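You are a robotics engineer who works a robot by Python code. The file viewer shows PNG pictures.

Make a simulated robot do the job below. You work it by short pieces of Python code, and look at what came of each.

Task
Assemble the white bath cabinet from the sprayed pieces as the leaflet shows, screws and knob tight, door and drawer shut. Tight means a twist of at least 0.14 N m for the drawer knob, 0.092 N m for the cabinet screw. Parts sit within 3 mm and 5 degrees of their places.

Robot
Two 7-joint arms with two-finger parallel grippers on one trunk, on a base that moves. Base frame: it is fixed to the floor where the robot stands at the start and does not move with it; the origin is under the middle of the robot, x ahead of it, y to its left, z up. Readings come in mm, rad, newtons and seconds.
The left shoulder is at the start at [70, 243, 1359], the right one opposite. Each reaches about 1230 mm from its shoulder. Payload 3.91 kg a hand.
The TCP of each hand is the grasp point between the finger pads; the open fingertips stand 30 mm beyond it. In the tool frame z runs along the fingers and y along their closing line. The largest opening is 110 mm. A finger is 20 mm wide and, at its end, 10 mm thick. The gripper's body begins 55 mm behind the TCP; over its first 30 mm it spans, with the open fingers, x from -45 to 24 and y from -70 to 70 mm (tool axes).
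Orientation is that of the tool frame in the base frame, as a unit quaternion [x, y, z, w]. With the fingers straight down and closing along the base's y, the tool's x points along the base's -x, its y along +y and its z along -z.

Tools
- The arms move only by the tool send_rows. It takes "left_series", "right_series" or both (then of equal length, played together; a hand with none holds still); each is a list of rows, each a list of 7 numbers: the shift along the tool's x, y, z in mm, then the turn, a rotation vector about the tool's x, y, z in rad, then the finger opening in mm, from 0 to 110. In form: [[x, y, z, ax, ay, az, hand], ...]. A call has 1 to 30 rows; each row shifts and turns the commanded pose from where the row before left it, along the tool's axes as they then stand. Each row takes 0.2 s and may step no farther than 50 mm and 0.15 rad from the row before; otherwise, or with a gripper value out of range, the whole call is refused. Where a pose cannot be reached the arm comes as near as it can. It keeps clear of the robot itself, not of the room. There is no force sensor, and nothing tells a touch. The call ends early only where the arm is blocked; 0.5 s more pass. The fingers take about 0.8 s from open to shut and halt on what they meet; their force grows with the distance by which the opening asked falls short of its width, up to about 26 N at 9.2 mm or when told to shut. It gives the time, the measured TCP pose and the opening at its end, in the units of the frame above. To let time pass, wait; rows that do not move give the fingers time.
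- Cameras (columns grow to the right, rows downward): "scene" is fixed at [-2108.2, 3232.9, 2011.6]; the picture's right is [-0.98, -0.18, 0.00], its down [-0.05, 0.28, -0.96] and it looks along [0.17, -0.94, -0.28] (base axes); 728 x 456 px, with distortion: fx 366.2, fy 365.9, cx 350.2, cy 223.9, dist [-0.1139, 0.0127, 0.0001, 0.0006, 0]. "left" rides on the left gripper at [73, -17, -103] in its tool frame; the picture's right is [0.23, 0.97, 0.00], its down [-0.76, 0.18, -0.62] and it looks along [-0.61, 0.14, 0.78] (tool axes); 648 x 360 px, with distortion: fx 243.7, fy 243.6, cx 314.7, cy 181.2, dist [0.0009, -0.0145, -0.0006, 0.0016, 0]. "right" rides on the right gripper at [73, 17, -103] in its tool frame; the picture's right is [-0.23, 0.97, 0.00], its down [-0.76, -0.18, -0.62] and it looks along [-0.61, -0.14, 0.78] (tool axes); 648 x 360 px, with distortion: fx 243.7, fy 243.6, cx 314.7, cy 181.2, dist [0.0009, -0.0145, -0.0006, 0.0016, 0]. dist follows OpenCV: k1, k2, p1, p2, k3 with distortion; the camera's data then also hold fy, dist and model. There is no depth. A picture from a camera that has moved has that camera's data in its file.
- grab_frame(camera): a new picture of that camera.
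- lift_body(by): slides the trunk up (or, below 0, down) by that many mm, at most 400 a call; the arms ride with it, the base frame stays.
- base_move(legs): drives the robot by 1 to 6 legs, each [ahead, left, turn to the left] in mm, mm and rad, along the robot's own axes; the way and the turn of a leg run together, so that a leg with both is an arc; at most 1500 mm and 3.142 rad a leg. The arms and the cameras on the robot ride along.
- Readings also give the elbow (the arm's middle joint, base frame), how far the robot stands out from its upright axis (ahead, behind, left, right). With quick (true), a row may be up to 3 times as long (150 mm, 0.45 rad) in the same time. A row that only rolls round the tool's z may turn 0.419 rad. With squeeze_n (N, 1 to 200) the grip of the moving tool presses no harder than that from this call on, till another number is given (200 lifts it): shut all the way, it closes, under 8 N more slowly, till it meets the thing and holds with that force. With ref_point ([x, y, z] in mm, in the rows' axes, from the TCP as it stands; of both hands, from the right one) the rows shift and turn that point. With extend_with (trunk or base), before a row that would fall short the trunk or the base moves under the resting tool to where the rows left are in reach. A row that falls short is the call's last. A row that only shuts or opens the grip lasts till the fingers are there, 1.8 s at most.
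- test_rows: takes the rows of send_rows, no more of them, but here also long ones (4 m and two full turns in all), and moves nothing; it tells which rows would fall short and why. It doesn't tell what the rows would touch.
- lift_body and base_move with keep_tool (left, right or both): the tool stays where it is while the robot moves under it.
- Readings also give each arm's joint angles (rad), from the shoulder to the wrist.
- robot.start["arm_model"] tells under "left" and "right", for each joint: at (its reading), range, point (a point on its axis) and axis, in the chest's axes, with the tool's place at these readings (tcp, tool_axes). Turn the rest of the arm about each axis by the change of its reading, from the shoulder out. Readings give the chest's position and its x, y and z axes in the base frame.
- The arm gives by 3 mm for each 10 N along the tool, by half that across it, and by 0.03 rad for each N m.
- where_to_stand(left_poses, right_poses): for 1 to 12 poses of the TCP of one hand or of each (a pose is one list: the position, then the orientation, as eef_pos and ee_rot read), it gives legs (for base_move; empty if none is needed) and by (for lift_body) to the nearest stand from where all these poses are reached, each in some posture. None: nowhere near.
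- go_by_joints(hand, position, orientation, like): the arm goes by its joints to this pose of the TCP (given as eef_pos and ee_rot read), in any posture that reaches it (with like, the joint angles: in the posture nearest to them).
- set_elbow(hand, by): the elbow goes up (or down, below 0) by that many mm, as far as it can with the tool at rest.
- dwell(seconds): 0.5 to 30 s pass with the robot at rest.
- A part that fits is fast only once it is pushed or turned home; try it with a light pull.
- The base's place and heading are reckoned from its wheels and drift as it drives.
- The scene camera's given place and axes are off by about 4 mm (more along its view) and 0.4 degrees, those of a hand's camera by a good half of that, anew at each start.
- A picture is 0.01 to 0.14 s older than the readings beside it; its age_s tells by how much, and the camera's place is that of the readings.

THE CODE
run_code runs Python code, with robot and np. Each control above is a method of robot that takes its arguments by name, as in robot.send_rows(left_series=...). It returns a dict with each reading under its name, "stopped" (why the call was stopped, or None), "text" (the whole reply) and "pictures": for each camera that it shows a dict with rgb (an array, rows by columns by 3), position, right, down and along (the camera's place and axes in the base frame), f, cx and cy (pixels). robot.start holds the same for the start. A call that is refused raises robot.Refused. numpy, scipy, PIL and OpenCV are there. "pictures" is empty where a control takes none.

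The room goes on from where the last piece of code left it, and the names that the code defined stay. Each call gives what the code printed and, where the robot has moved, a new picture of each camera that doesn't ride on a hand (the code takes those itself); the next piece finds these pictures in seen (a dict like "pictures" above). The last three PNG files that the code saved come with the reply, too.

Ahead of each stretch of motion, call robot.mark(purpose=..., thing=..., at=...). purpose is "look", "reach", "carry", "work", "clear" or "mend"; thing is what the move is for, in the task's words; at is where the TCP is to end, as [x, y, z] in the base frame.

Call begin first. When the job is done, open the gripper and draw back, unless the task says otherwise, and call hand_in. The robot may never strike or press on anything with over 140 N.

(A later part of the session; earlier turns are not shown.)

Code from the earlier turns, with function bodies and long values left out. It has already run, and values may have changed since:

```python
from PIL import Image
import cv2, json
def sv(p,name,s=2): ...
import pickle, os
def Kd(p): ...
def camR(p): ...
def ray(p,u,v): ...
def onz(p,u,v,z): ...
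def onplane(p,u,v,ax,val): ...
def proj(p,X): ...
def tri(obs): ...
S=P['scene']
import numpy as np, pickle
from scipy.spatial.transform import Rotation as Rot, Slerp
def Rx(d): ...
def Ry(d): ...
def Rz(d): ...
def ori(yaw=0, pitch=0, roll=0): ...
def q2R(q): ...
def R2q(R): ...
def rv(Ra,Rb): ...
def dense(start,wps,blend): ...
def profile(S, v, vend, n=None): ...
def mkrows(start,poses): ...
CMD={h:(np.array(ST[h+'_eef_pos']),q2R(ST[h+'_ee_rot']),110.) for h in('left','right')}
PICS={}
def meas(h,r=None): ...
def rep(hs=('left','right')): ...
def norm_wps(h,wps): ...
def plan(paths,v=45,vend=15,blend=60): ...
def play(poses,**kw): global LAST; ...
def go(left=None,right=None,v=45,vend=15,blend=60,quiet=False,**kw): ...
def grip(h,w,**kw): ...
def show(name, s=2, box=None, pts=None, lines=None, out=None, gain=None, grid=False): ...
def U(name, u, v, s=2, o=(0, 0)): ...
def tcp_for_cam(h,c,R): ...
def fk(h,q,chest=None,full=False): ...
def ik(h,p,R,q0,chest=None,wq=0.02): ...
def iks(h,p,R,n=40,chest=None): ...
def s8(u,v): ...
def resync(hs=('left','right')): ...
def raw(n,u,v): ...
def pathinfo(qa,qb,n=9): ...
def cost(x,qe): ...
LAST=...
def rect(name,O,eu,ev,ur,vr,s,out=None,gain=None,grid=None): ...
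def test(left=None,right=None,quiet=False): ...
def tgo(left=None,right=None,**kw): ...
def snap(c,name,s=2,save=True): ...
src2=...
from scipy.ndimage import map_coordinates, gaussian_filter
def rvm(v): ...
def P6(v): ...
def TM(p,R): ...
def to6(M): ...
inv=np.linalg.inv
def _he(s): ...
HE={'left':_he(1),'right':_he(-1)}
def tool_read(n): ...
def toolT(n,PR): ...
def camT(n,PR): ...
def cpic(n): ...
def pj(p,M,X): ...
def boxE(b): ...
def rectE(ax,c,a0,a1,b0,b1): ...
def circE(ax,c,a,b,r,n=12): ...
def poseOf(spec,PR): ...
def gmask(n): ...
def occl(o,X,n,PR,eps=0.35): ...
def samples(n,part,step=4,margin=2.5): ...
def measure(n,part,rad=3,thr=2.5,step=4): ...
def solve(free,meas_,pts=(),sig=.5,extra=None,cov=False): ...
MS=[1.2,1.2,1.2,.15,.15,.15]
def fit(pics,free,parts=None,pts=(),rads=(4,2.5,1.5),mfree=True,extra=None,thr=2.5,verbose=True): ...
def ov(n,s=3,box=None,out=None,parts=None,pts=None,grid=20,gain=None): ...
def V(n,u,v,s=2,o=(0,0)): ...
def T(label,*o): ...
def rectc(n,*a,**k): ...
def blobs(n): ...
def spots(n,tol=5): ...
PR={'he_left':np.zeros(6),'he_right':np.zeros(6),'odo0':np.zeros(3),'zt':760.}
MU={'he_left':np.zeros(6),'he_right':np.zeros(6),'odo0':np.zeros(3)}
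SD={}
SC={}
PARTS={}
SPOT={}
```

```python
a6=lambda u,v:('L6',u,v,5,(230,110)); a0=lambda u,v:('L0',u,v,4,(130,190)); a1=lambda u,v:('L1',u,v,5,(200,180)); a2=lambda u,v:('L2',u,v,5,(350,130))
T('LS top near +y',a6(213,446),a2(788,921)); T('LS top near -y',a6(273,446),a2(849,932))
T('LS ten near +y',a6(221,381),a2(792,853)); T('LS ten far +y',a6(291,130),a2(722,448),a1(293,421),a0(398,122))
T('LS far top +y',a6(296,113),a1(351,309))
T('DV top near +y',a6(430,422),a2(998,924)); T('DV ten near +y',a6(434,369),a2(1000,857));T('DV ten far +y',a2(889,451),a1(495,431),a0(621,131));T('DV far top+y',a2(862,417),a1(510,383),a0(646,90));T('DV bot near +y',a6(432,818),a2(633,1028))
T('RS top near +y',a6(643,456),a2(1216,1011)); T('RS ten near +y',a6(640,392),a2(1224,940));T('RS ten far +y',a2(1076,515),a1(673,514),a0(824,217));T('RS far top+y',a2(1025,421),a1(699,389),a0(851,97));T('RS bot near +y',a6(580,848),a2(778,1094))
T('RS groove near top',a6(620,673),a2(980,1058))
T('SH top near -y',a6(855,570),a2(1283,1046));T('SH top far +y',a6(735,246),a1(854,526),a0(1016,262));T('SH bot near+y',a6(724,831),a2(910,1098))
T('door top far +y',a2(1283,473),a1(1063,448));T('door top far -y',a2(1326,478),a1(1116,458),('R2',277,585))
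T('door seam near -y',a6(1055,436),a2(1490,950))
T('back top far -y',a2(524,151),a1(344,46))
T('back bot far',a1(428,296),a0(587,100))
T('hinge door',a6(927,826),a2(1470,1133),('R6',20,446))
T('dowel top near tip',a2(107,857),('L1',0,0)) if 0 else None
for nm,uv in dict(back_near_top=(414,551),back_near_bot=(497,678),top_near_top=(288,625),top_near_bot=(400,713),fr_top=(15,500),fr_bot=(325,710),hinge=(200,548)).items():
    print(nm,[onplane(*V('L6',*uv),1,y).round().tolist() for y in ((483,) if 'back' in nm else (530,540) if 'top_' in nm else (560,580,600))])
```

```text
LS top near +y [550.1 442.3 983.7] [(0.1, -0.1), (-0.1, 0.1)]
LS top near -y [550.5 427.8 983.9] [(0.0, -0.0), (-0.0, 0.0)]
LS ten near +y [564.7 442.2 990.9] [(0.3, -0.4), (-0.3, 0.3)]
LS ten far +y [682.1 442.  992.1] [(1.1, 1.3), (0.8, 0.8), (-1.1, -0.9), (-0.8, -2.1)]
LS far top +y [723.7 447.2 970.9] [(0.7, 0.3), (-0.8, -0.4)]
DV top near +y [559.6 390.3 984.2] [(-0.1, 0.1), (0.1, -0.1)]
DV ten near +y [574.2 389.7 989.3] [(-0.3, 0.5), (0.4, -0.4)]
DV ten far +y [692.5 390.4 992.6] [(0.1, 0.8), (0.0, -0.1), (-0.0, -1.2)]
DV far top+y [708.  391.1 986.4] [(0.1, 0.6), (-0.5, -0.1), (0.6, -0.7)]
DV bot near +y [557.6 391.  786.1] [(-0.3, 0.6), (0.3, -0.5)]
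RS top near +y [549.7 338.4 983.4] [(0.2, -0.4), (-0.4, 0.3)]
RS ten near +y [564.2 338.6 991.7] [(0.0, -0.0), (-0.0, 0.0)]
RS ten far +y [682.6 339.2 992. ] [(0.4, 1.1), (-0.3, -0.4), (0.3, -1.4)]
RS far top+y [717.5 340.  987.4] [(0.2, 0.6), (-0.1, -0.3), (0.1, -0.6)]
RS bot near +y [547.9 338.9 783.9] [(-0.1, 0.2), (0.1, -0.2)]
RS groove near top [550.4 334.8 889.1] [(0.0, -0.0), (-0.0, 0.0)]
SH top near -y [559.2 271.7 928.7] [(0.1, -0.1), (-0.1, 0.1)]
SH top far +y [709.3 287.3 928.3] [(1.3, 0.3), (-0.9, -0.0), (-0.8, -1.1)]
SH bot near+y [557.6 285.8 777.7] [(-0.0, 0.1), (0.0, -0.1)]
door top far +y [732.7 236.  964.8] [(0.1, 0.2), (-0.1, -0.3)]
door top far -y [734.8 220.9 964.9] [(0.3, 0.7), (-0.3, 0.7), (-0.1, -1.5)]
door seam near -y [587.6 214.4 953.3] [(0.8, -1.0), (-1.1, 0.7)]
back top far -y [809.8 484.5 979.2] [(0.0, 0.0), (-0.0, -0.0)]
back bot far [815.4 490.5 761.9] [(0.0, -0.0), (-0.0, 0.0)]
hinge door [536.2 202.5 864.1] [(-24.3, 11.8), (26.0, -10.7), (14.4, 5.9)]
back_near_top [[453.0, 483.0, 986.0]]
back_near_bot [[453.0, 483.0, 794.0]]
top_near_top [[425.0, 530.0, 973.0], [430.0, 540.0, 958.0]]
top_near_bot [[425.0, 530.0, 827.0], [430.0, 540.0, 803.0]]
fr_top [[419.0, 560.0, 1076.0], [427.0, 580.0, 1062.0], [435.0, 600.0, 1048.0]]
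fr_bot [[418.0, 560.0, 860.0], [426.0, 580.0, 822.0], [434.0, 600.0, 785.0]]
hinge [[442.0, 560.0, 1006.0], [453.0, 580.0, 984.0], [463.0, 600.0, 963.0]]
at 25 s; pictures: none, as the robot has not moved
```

```python
PR.update(bW=403.,bD=175.,bH=52.,s0=21.,s1=140.,sw=15.,syL=181.,syM=-20.,syR=-181.,th=14.,sD=166.,sH=200.,tH=8.,t0=15.,t1=133.,dD=148.,g0=151.,g1=157.,gz0=90.,gz1=105.,gd=5.,hx=78.5,shA=150.,shB=151.,shT=14.)
def m_base(Q):
    b=[0,Q['bD'],-Q['bW']/2,Q['bW']/2,-Q['bH'],0]; E=[e for e in boxE(b) if not(e[0][2]<-1 and e[1][2]<-1 and 0)]
    for k in('syL','syM','syR'): E+=rectE(2,0,Q['s0'],Q['s1'],Q[k]-Q['sw']/2,Q[k]+Q['sw']/2)
    return [b],E
def m_up(kind):
    def f(Q):
        t=Q['th']/2;D=Q['dD'] if kind=='D' else Q['sD'];H=Q['sH'];b=[0,D,-t,t,0,H];b1=[Q['t0'],Q['t1'],-t,t,-Q['tH'],H+Q['tH']]
        E=boxE(b)+rectE(2,H+Q['tH'],*b1[:4])+rectE(2,-Q['tH'],*b1[:4])
        if kind!='D': E+=circE(2,H+Q['tH'],Q['hx'],0,2.2,6)
        return [b,b1],E
    return f
def m_box(ks):
    def f(Q):
        d=[Q[k] for k in ks];b=[0,d[0],-d[1]/2,d[1]/2,0,d[2]];return [b],boxE(b)
    return f
PARTS.update(base=m_base,LS=m_up('L'),DV=m_up('D'),RS=m_up('R'),shelf=m_box(['shA','shT','shB']),back=m_box(['bkW','bkT','bkH']),door0=m_box(['drW','drT','drH']),top0=m_box(['tpW','tpT','tpD']))
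PR.update(bkW=358.,bkT=5.,bkH=205.,drW=180.,drT=15.,drH=188.,tpW=403.,tpT=15.,tpD=175.)
PR.update(base0=np.array([539,-73.5,812,0,0,0.]),LS0=np.array([549,435,784,0,0,0.]),DV0=np.array([558.5,383.5,784,0,0,0.]),RS0=np.array([549,331.5,784,0,0,0.]),SH0=np.array([558,279.5,777,0,0,0.]),BK0=np.array([453,487,776,0,0,0.]),DR0=np.array([554,228,776,0,0,0.]),TP0=np.array([431,537,776,0,0,0.]))
sc0=dict(base='base0',LS='LS0',DV='DV0',RS='RS0',shelf='SH0',back='BK0',door0='DR0',top0='TP0')
allp=['L0','L1','L2','L6','R0','R1','R2','R3','R6']
for n in allp: SC[n]=dict(sc0)
for i,q in enumerate([(442,424),(450,302),(500,405),(459,185),(476,-25),(486,14),(429,126),(472,-274),(478,-229),(424,-363),(793,89),(764,-34),(704,-323),(535,888),(664,799),(715,1158),(660,720)]): PR['sp_%d'%i]=np.array(q,float)
for n in allp: spots(n,5)
SPF={k:5. for k in PR if k[:3]=='sp_'}
HEF={'he_left':[2.4,2.4,2.4,.25,.25,.25],'he_right':[2.4,2.4,2.4,.25,.25,.25]}
P5=[5,5,5,1,1,1]
res=fit(allp,dict(SPF,**HEF,odo0=[4,4,.4],zt=3,base0=[5,5,5,0,0,1],LS0=P5,DV0=P5,RS0=P5,SH0=P5,**{k:2. for k in 'bW bD s0 s1 sw syL syM syR th sD sH tH t0 t1 dD hx shA shB shT'.split()}),parts=['base','LS','DV','RS','shelf'],rads=(4,3,2,1.5))
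ov('L6',4,(130,110,500,360),'a.png');ov('L2',4,(350,130,648,360),'b.png');ov('R6',3,(0,100,450,300),'c.png');
```

```text
L0 base:78/0.08 LS:143/0.18 DV:164/0.30 RS:142/0.34 shelf:77/0.13 pts [0.1, 0.1, 0.1, 0.1] m [ 0.28  0.08  0.34 -0.04 -0.    0.01]
L1 base:67/0.09 LS:102/0.14 DV:112/0.32 RS:110/0.38 shelf:54/0.10 pts [0.1, 0.1, 0.1, 0.0] m [-0.24 -0.17 -0.28 -0.04 -0.08 -0.01]
L2 base:2/0.13 LS:91/0.07 DV:120/0.20 RS:151/0.11 shelf:36/0.10 pts [0.0, 0.0, 0.1] m [ 0.57  0.7   0.04  0.09  0.08 -0.01]
L6 base:198/0.18 LS:131/0.22 DV:76/0.26 RS:124/0.18 shelf:79/0.09 pts [0.0, 0.0, 0.0, 0.0, 0.1, 0.0, 0.1, 0.1] m [-0.59 -0.03 -0.04  0.05 -0.04 -0.05]
R0  pts [] m [0. 0. 0. 0. 0. 0.]
R1  pts [] m [0. 0. 0. 0. 0. 0.]
R2 base:161/0.19 LS:1/0.02 DV:21/0.26 RS:37/0.17 shelf:21/0.13 pts [0.1, 0.2] m [-0.05 -0.71 -0.7   0.01 -0.06 -0.15]
R3 base:76/0.31 pts [0.3] m [ 0.28  0.46  0.04  0.01 -0.03  0.03]
R6 base:217/0.16 shelf:7/0.49 pts [0.0, 0.1, 0.0, 0.0, 0.0, 0.0, 0.5] m [-0.03  0.35  0.73  0.    0.14  0.13]
  he_left [ 2.27  0.22  0.45 -0.08  0.01 -0.25] +- [1.28 1.37 1.32 0.12 0.1  0.11]
  he_right [ 0.22 -0.86 -0.34  0.14 -0.08 -0.04] +- [1.32 1.36 1.37 0.13 0.12 0.11]
  odo0 [-0.44 -1.03 -0.08] +- [1.44 1.8  0.13]
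  zt 759.36 +- [1.32]
  base0 [545.81 -73.45 811.71   0.     0.    -0.01] +- [0.99 0.96 1.3  0.09]
  LS0 [550.08 437.04 784.05   0.01   0.11  -0.07] +- [1.04 0.99 1.42 0.09 0.16 0.12]
  DV0 [559.97 385.23 783.84   0.12   0.15  -0.03] +- [1.   0.95 1.42 0.08 0.15 0.12]
  RS0 [550.35 332.68 783.9    0.01   0.06  -0.05] +- [0.99 0.93 1.42 0.07 0.14 0.11]
  SH0 [558.93 280.82 779.46   0.12   0.34   0.02] +- [0.97 0.94 1.68 0.1  0.17 0.13]
  bW 401.33 +- [0.77]
  bD 169.93 +- [0.41]
  s0 14.7 +- [0.32]
  s1 135.05 +- [0.41]
  sw 15.71 +- [0.15]
  syL 180.54 +- [0.37]
  syM -19.75 +- [0.23]
  syR -180.2 +- [0.38]
  th 14.92 +- [0.07]
  sD 169.66 +- [0.38]
  sH 200.8 +- [0.77]
  tH 6.12 +- [0.16]
  t0 16.43 +- [0.29]
  t1 134.71 +- [0.36]
  dD 149.66 +- [0.4]
  hx 79.35 +- [0.29]
  shA 151.12 +- [0.43]
  shB 150.12 +- [1.12]
  shT 14.54 +- [0.15]
at 25 s; pictures: a.png, b.png, c.png
```

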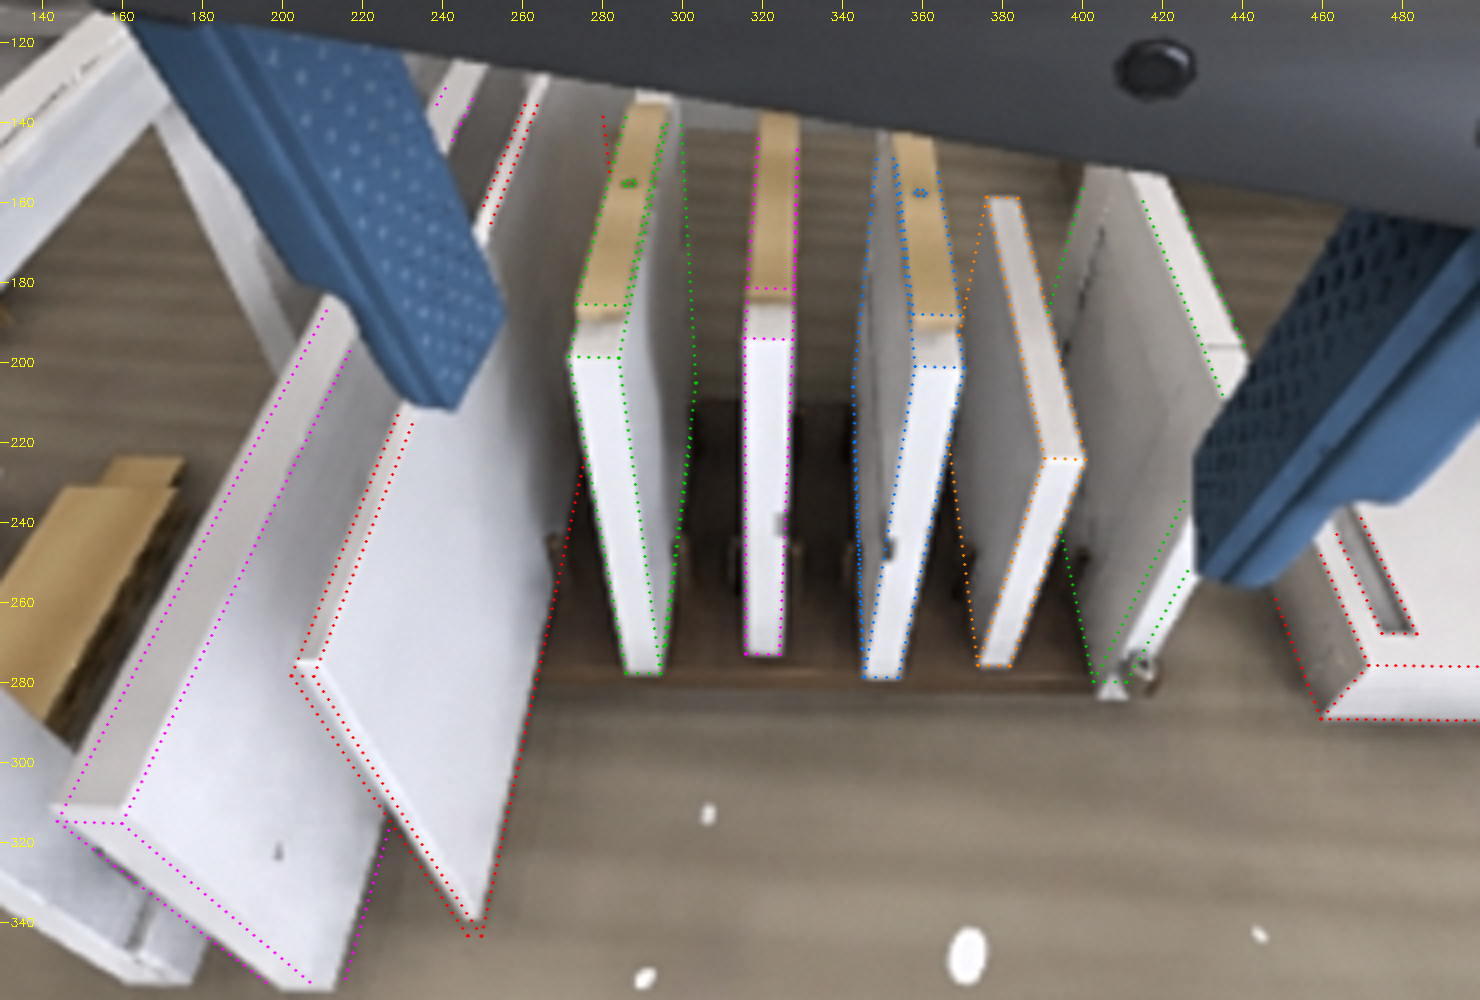

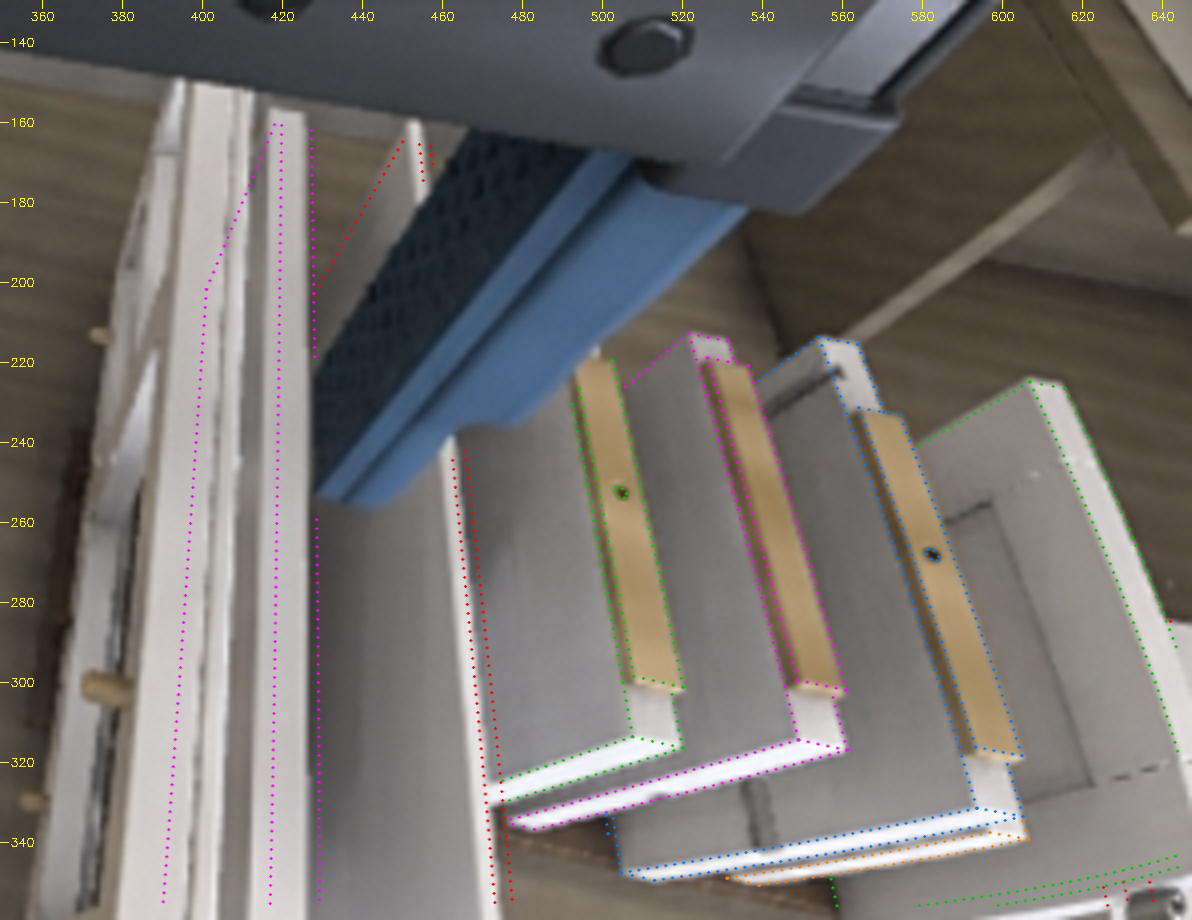

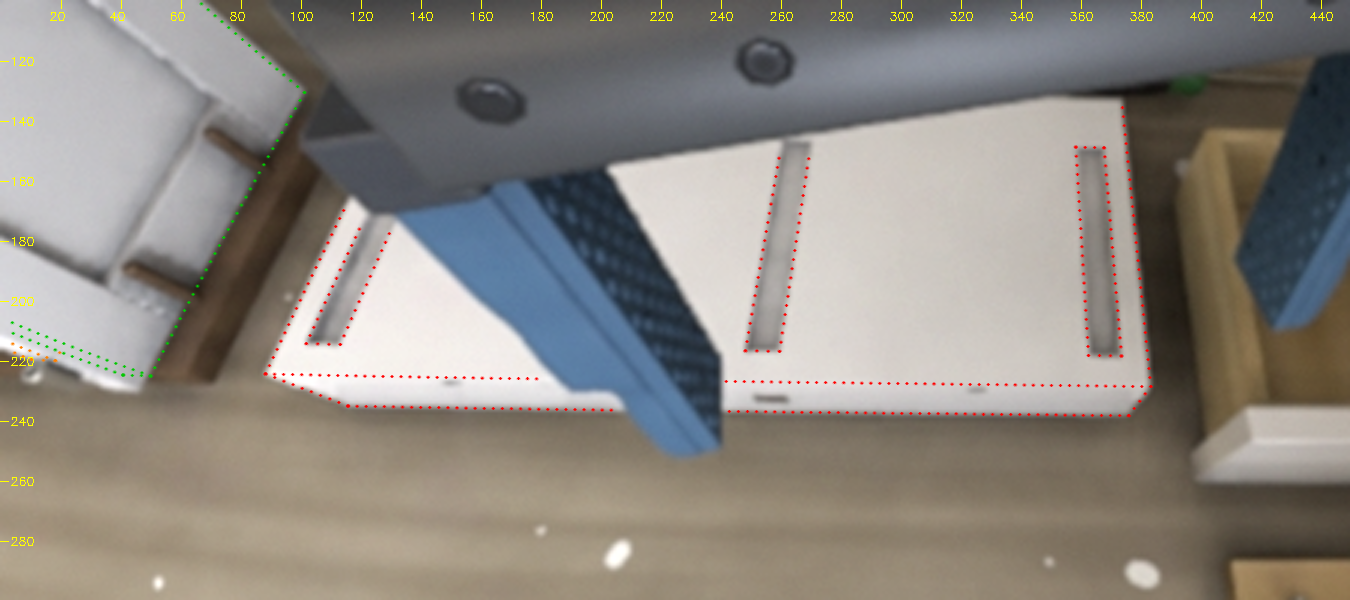

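```python
print(LAST['text'])
for uv in [(210,112),(216,222),(362,112),(361,230)]: print(onplane(S,*uv,1,-490))
snap('scene','S6',save=False);show('S6',s=8,box=(100,120,260,250),pts=[LAST['right_elbow'],LAST['left_elbow']])
for uv in [(1072,698),(1050,600),(1000,450)]: print(onz(*V('R6',*uv),760))
```

```text
t: 24.6
left_eef_pos: [442.2, 374.4, 1112.6]
left_ee_rot: [0.113, 0.99, -0.009, 0.084]
left_width: 109.9
left_joint angles: [0.801, 0.62, -1.101, 2.208, 0.878, -1.805, 1.086]
left_elbow: [266.2, 845.7, 1171.8]
right_eef_pos: [502.5, -194.0, 1027.3]
right_ee_rot: [-0.113, 0.99, -0.01, -0.086]
right_width: 109.8
right_joint angles: [1.628, 1.18, -2.149, 1.801, 1.531, -1.21, 0.384]
right_elbow: [152.2, -412.2, 1466.5]
left joints allow a turn about the tool's z of: [4.363, -2.094]
right joints allow a turn about the tool's z of: [2.618, -3.316]
trunk travel left (down, up): [-923.0, 17.0]
robot x, y, heading: [-148.2, 322.0, -0.005]
stands out: [753.0, 270.0, 619.0, 826.0]
chest position: [-135.9, 315.3, 1475.4]
chest axes: [[1.0, -0.0034, -0.0082], [0.0034, 1.0, 0.0025], [0.0082, -0.0026, 1.0]]
[ 110.204 -490.    2077.609]
[ 162.584 -490.     827.141]
[-1558.754  -490.     2053.328]
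[-1558.19   -490.      825.492]
[ 396.291 -481.015  760.   ]
[ 456.911 -486.559  760.   ]
[ 570.026 -485.379  760.   ]
at 25 s; pictures: S6.png
```

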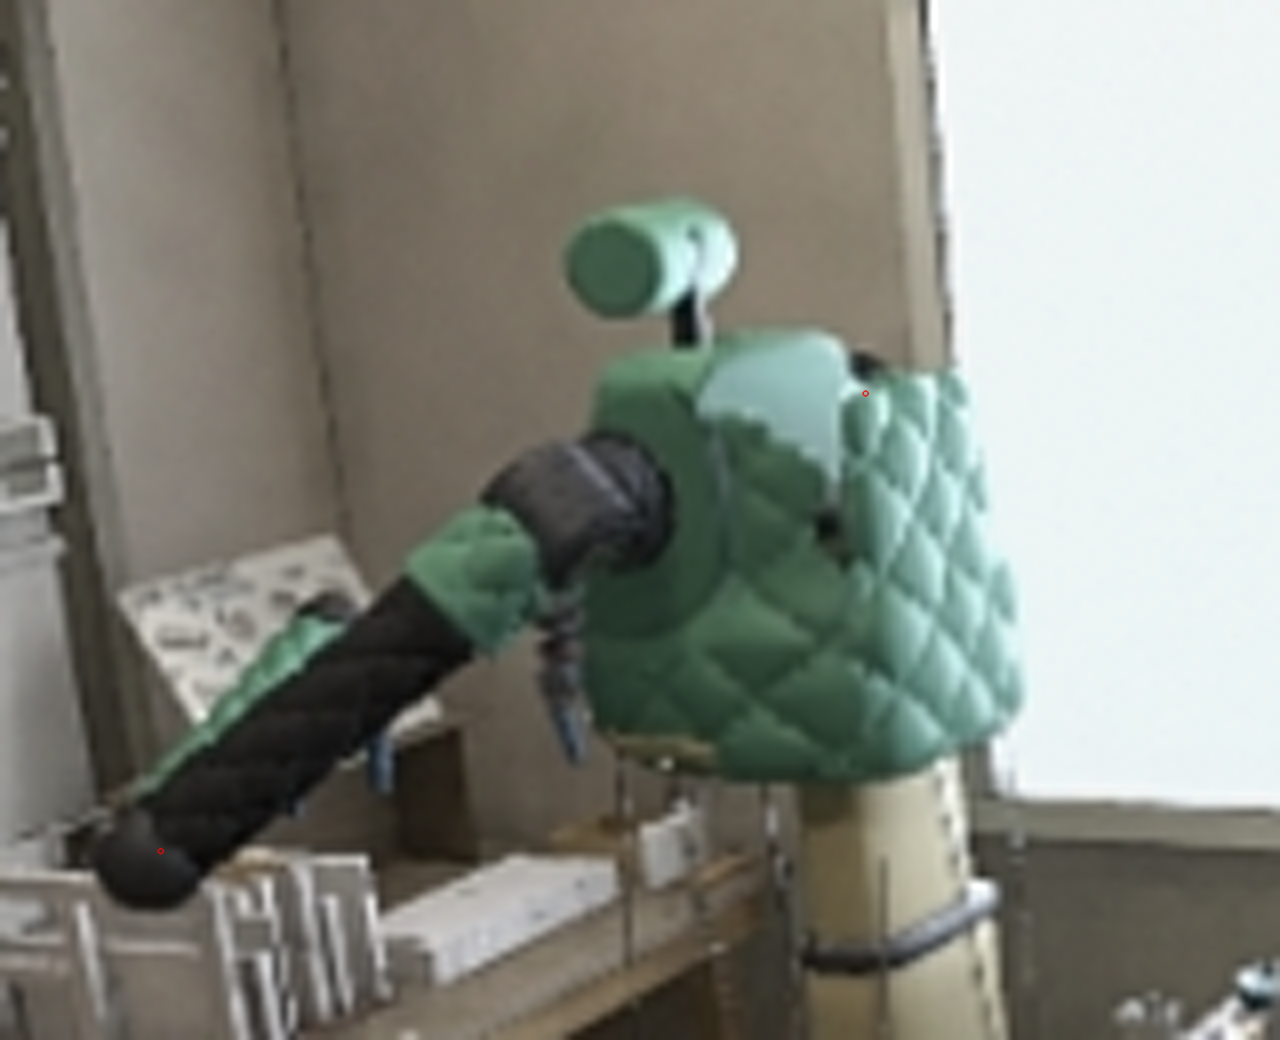

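```python
robot.mark(purpose='reach',thing='side panel',at=[442,464,1112])
LAST=robot.base_move(legs=[[0,90,0]]); print(LAST['text']); resync()
snap('left','L7');snap('right','R7')
print(to6(tool_read('L7')),to6(tool_read('R7')))
```

```text
t: 26.4
left_eef_pos: [440.1, 470.1, 1112.4]
left_ee_rot: [0.112, 0.99, -0.01, 0.084]
left_width: 109.9
left_joint angles: [0.799, 0.62, -1.101, 2.206, 0.878, -1.805, 1.084]
left_elbow: [266.8, 941.0, 1167.8]
right_eef_pos: [503.4, -100.8, 1028.2]
right_ee_rot: [-0.114, 0.99, -0.011, -0.086]
right_width: 109.8
right_joint angles: [1.628, 1.18, -2.147, 1.799, 1.531, -1.21, 0.382]
right_elbow: [157.9, -322.0, 1471.5]
trunk travel left (down, up): [-922.0, 18.0]
robot x, y, heading: [-145.9, 407.5, -0.001]
stands out: [754.0, 270.0, 622.0, 821.0]
chest position: [-135.5, 410.8, 1475.2]
chest axes: [[1.0, -0.0022, -0.008], [0.0022, 1.0, -0.0006], [0.008, 0.0006, 1.0]]
[ 440.836  466.77  1111.457   19.136  169.225   -1.578] [ 503.695  -99.693 1027.619   19.415 -169.148    1.952]
at 26 s; pictures: scene, L7.png, R7.png
```

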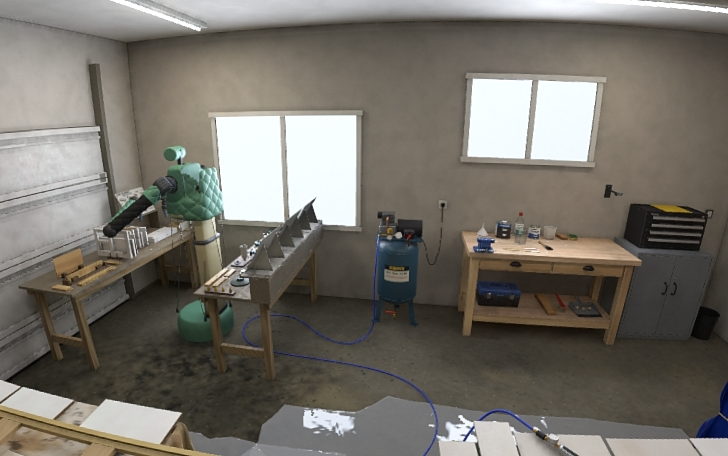

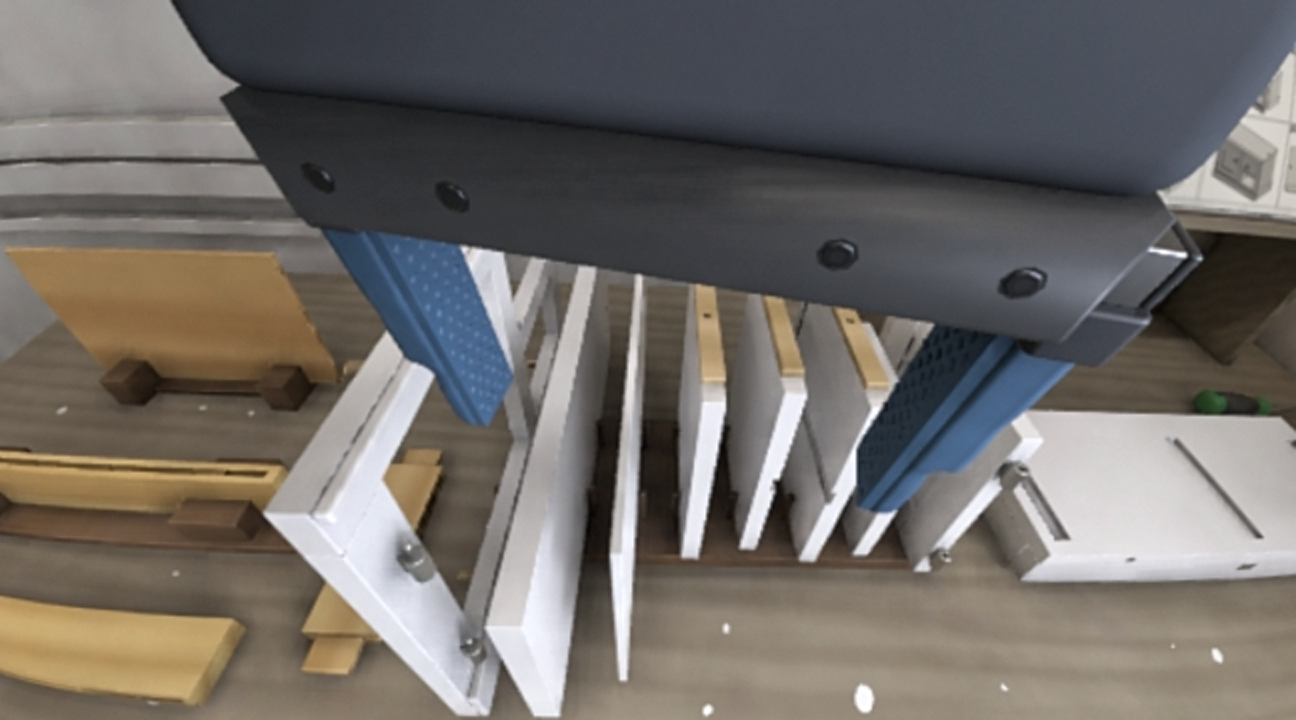

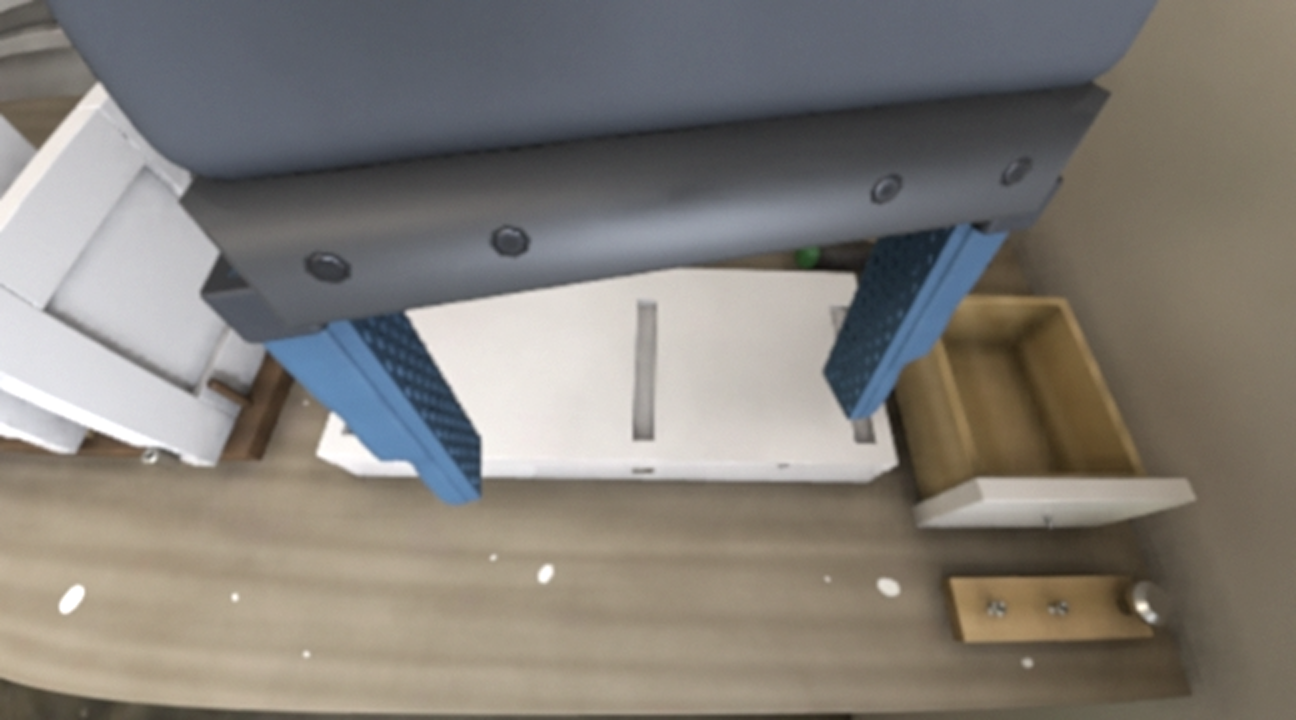

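```python
for n in('L2','R2','R3','R4','R5','R6','L6'):PICS[n]['odo']='odo1'
PR['odo1']=np.zeros(3);MU['odo1']=np.zeros(3)
for n in('L7','R7'): SC[n]=dict(sc0);spots(n,6)
allp+=['L7','R7']
DIM={k:2. for k in 'bW bD s0 s1 sw syL syM syR th sD sH tH t0 t1 dD hx shA shB shT bkW bkT bkH tpW tpT tpD drW drT drH'.split()}
res=fit(allp,dict(SPF,**HEF,odo0=[4,4,.4],odo1=[4,4,.4],zt=3,base0=[5,5,5,0,0,1],LS0=P5,DV0=P5,RS0=P5,SH0=P5,BK0=P5,TP0=P5,DR0=P5,**DIM),rads=(5,4,3,2,1.5))
ov('L7',6,(120,150,330,360),'a.png');ov('L7',8,(420,170,560,300),'b.png');ov('R7',6,(0,30,200,250),'c.png');
```

```text
L0 base:76/0.07 LS:143/0.16 DV:166/0.29 RS:140/0.34 shelf:77/0.13 back:126/0.10 door0:76/0.14 top0:104/0.14 pts [0.1, 0.1, 0.2, 0.1] m [ 0.38  0.07  0.63 -0.04  0.06  0.01]
L1 base:67/0.10 LS:101/0.15 DV:114/0.29 RS:110/0.39 shelf:54/0.11 back:109/0.10 door0:67/0.15 top0:83/0.13 pts [0.1, 0.1, 0.1, 0.0] m [-0.43 -0.22 -0.32 -0.05 -0.01 -0.02]
L2 LS:93/0.09 DV:121/0.22 RS:152/0.12 shelf:36/0.10 back:71/0.17 door0:64/0.11 top0:105/0.21 pts [0.1, 0.0, 0.1] m [ 0.1   0.66  0.08  0.04  0.09 -0.02]
L6 base:195/0.15 LS:131/0.21 DV:75/0.25 RS:124/0.18 shelf:79/0.08 back:121/0.21 door0:60/0.11 top0:118/0.16 pts [0.0, 0.2, 0.1, 0.1, 0.0, 0.0, 0.2, 0.1] m [-0.78 -0.65  0.22  0.03 -0.08 -0.05]
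R0  pts [] m [0. 0. 0. 0. 0. 0.]
R1  pts [] m [0. 0. 0. 0. 0. 0.]
R2 base:160/0.21 LS:1/0.11 DV:22/0.28 RS:37/0.17 shelf:21/0.12 back:21/0.20 door0:57/0.20 top0:14/0.24 pts [0.1, 0.3] m [-0.23 -0.32 -0.62  0.01 -0.02 -0.09]
R3 base:76/0.30 pts [0.4] m [ 0.27  0.41  0.05  0.02 -0.03  0.04]
R6 base:215/0.14 door0:77/0.15 pts [0.2, 0.1, 0.2, 0.1, 0.0, 0.1, 0.6] m [-0.09  0.59  1.43 -0.03  0.03  0.06]
L7 base:162/0.21 LS:124/0.18 DV:110/0.18 RS:80/0.15 shelf:22/0.09 back:141/0.27 door0:58/0.14 top0:158/0.18 pts [0.1, 0.1, 0.1, 0.2, 0.0, 0.1] m [ 0.87  0.93 -0.82  0.08 -0.09 -0.  ]
R7 base:163/0.17 DV:1/0.06 RS:28/0.33 shelf:18/0.10 door0:89/0.37 pts [0.2, 0.1, 0.1, 0.2, 0.1, 0.1] m [ 0.25 -0.75 -0.73 -0.01  0.05 -0.01]
  he_left [ 3.16  0.66 -0.5  -0.04  0.08 -0.28] +- [1.19 1.24 1.22 0.1  0.09 0.09]
  he_right [-0.5  -0.89 -0.06  0.12  0.   -0.01] +- [1.18 1.21 1.27 0.11 0.1  0.1 ]
  odo0 [ 0.53 -1.7  -0.17] +- [1.45 1.8  0.13]
  odo1 [ 0.16 -0.84 -0.04] +- [1.01 1.22 0.09]
  zt 759.04 +- [1.16]
  base0 [546.37 -74.16 811.71   0.     0.    -0.03] +- [1.   0.93 1.14 0.1 ]
  LS0 [550.36 436.58 784.22  -0.01   0.22   0.  ] +- [0.98 0.92 1.19 0.06 0.13 0.12]
  DV0 [560.33 384.58 783.73   0.09   0.26   0.03] +- [0.94 0.9  1.19 0.06 0.12 0.12]
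  RS0 [550.81 332.04 783.62   0.01   0.14  -0.01] +- [0.9  0.88 1.17 0.05 0.1  0.11]
  SH0 [559.81 280.02 778.12   0.13   0.26   0.03] +- [0.9  0.89 1.42 0.09 0.15 0.13]
  BK0 [458.46 488.91 776.37  -0.02   0.11  -0.03] +- [1.03 0.97 1.53 0.08 0.12 0.11]
  TP0 [434.96 541.77 774.56   0.13   0.16  -0.14] +- [1.07 1.05 1.71 0.13 0.13 0.11]
  DR0 [546.53 227.43 777.46  -0.03   0.15   0.04] +- [0.88 0.87 1.17 0.07 0.11 0.11]
  bW 401.24 +- [0.62]
  bD 169.67 +- [0.33]
  s0 14.16 +- [0.25]
  s1 134.43 +- [0.35]
  sw 15.66 +- [0.13]
  syL 180.45 +- [0.3]
  syM -19.96 +- [0.18]
  syR -180.15 +- [0.31]
  th 14.93 +- [0.07]
  sD 170.05 +- [0.3]
  sH 200.82 +- [0.46]
  tH 6.09 +- [0.14]
  t0 16.49 +- [0.26]
  t1 135.02 +- [0.3]
  dD 150.02 +- [0.33]
  hx 79.42 +- [0.24]
  shA 151.27 +- [0.37]
  shB 151.0 +- [0.86]
  shT 14.6 +- [0.15]
  bkW 354.64 +- [0.65]
  bkT 5.75 +- [0.14]
  bkH 200.63 +- [0.98]
  tpW 398.79 +- [0.78]
  tpT 17.54 +- [0.16]
  tpD 173.89 +- [1.23]
  drW 189.78 +- [0.32]
  drT 15.0 +- [0.13]
  drH 186.15 +- [0.38]
at 26 s; pictures: a.png, b.png, c.png
```

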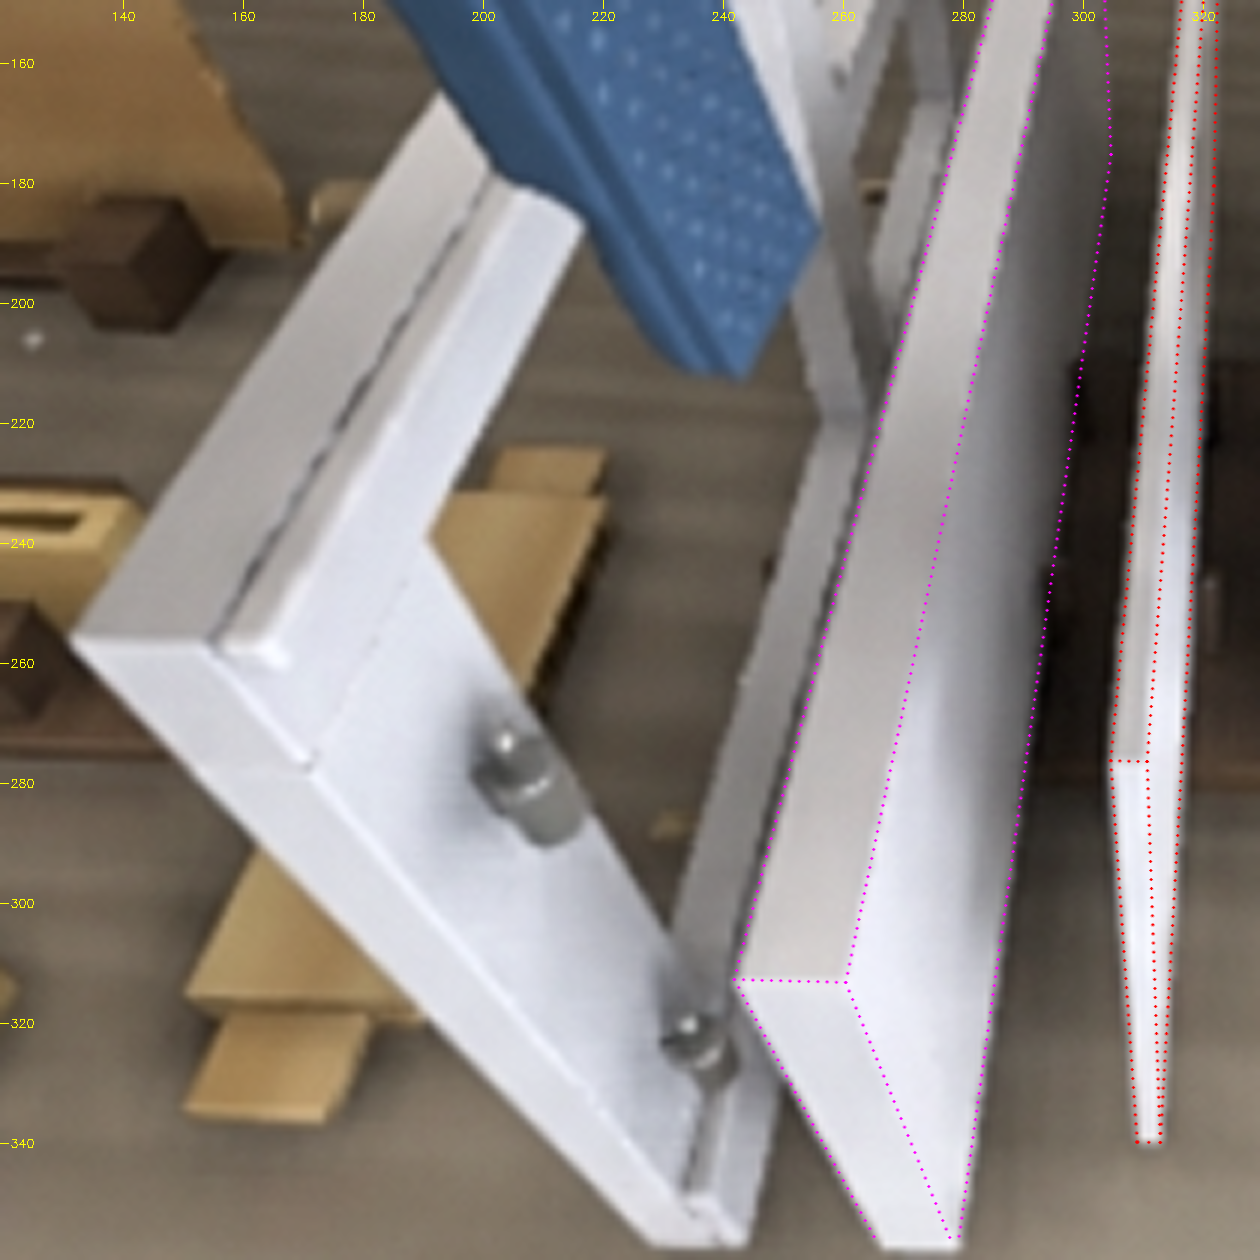

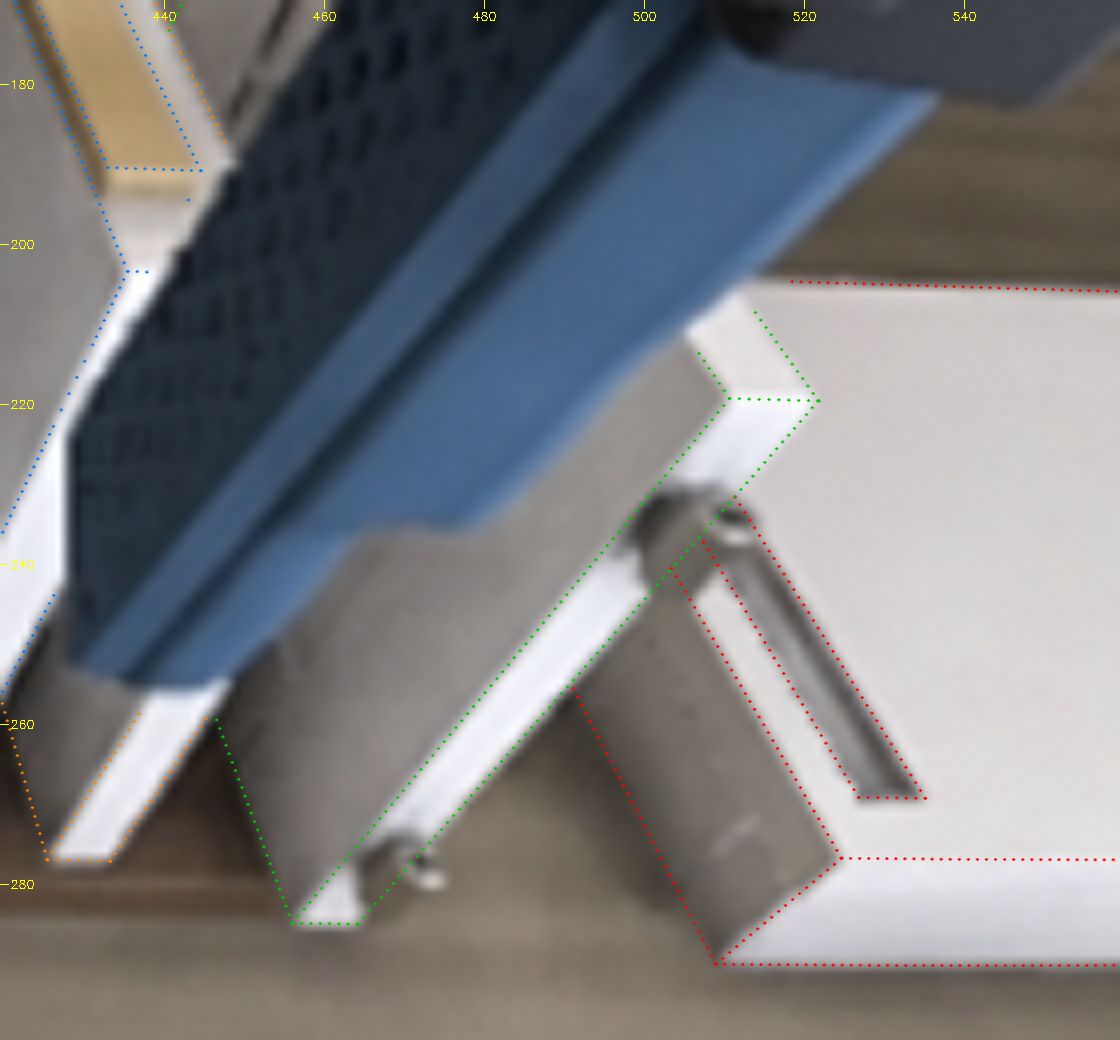

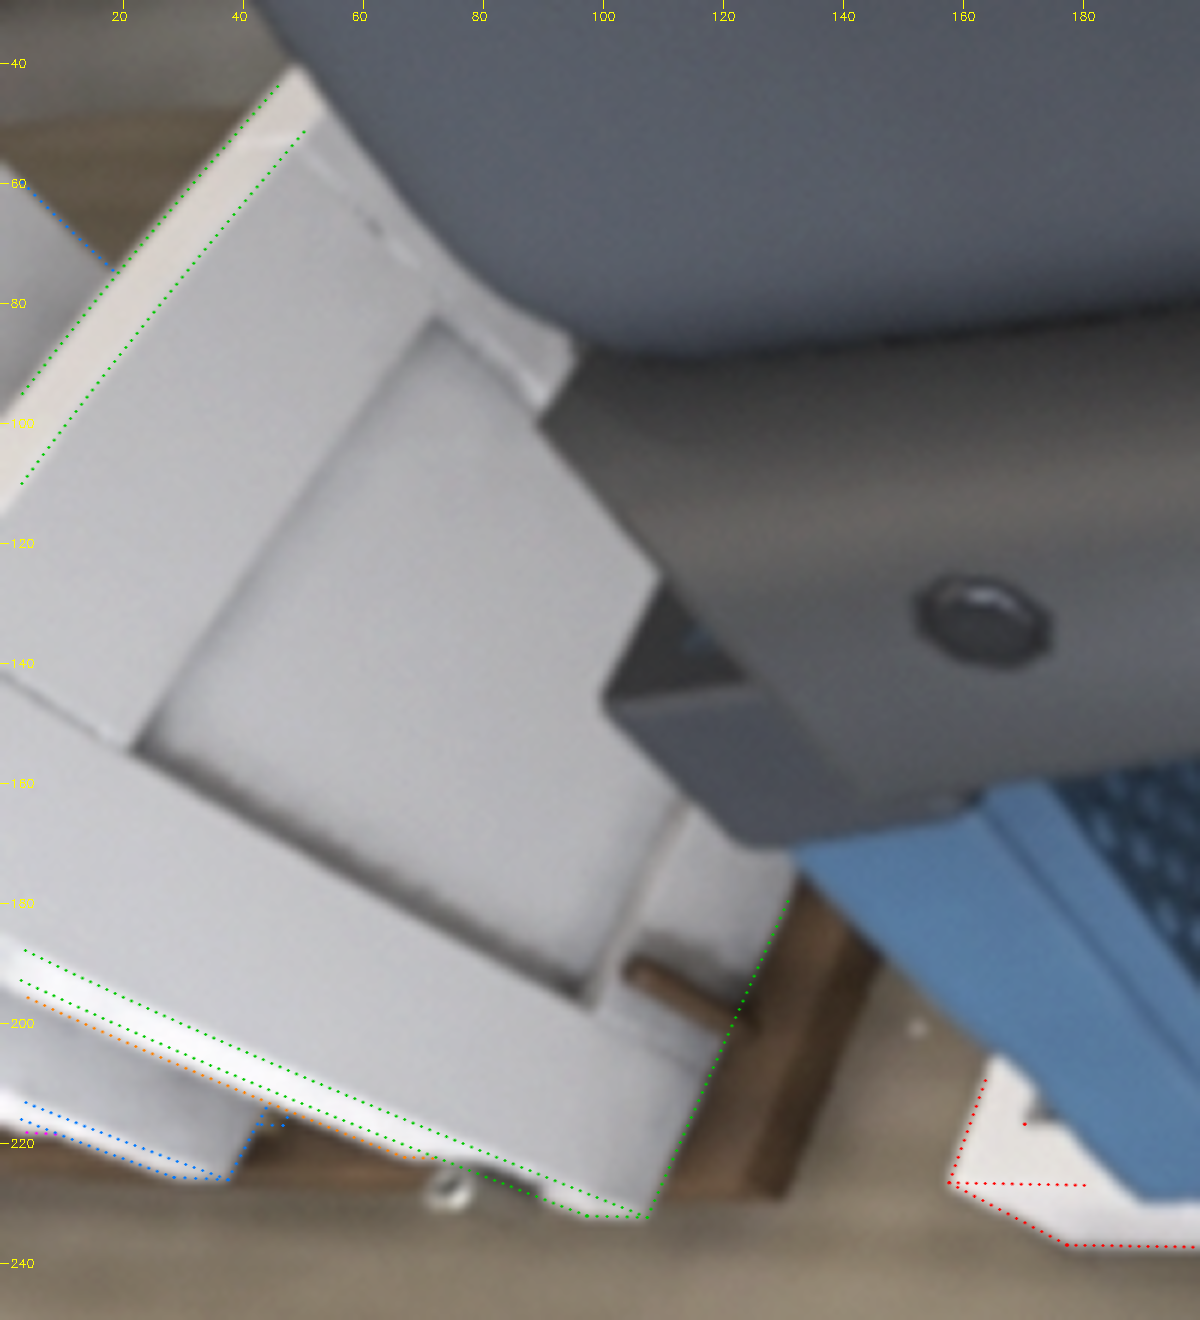

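```python
def lookat(h,c,t,a=20,roll=0):
    d=np.array(t,float)-c; yaw=np.degrees(np.arctan2(d[1],d[0])); el=np.degrees(np.arctan2(np.hypot(d[0],d[1]),-d[2]))
    R=ori(yaw,el-a); dn=d/np.linalg.norm(d); R=rvm(dn*np.radians(roll))@R
    return tcp_for_cam(h,c,R),R
def worst_elbow(p,R):
    sh=np.array(LAST['chest position'])+[57,-246,0]; w=np.array(p)-190*R[:,2]; d=np.linalg.norm(w-sh); u=(w-sh)/d
    a=(542**2-502**2+d*d)/(2*d); r=np.sqrt(max(542**2-a*a,0)); return round((sh+a*u)[1]-r*np.sqrt(1-u[1]**2)),round(d)
pr,Rr=lookat('right',np.array([510,-120,985.]),[610,106,820]); print(pr,worst_elbow(pr,Rr))
pl=np.array([635.3,436.6,1038]);Rl=ori()
robot.mark(purpose='reach',thing='left side panel',at=pl.tolist())
tgo(left=[([560,445,1095],ori(-4,3),70),(pl,Rl,38)],right=[(pr,Rr)])
def both(k,sc=None,save=False):
    for h,n in(('left','L%s'%k),('right','R%s'%k)):
        snap(h,n,save=save); SC[n]=dict(sc if sc is not None else NOW)
        for part,sp in SC[n].items():
            if isinstance(sp,tuple) and sp[0]=='held': SC[n][part]=('tool',('L%s' if sp[1]=='left' else 'R%s')%k,sp[2])
        PR['m_'+n]=np.zeros(6)
    for n in('L%s'%k,'R%s'%k): spots(n,4)
    return ['L%s'%k,'R%s'%k]
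NOW=dict(sc0)
ns=both(8,save=True); res=fit(ns,{})
for n,h in zip(ns,('left','right')): print(h,'true-cmd',to6(inv(TM(*CMD[h][:2]))@toolT(n,PR)))
```

```text
[574.017 -17.334 945.146] (-315, 769)
left pos [ 636.9  431.3 1036.6] err [ 1.6 -5.3 -1.4] rot err deg [-0.    0.11  0.  ] w 38.1 j [0.897, 0.414, -1.098, 1.611, 0.956, -1.721, 1.0] elb [331.8, 836.6, 1176.9]
right pos [575.3 -19.9 945.5] err [ 1.3 -2.6  0.4] rot err deg [-0.11 -0.24 -0.01] w 109.8 j [1.22, 1.157, -1.847, 1.653, 2.012, -0.532, -1.079] elb [151.4, -314.3, 1387.3]
t 29.1 stopped None trunk [-922.0, 18.0] base [-145.8, 407.0, -0.002]
L8 base:3/0.28 LS:241/0.23 DV:150/0.32 RS:161/0.18 shelf:70/0.52 back:141/0.16 door0:104/0.32 top0:114/0.13 pts [0.4, 0.3, 0.2] m [-1.52 -0.08  1.98 -0.05  0.21  0.04]
R8 base:202/0.18 back:12/0.34 door0:58/0.19 top0:14/0.11 pts [0.4, 0.4, 0.0, 0.5] m [ 1.99  0.39 -1.09 -0.18 -0.07  0.08]
left true-cmd [-1.916 -7.455  1.921 -0.052  0.167  0.105]
right true-cmd [ 4.002 -0.608 -1.901  0.15  -0.11   0.031]
at 29 s; pictures: scene, L8.png, R8.png
```

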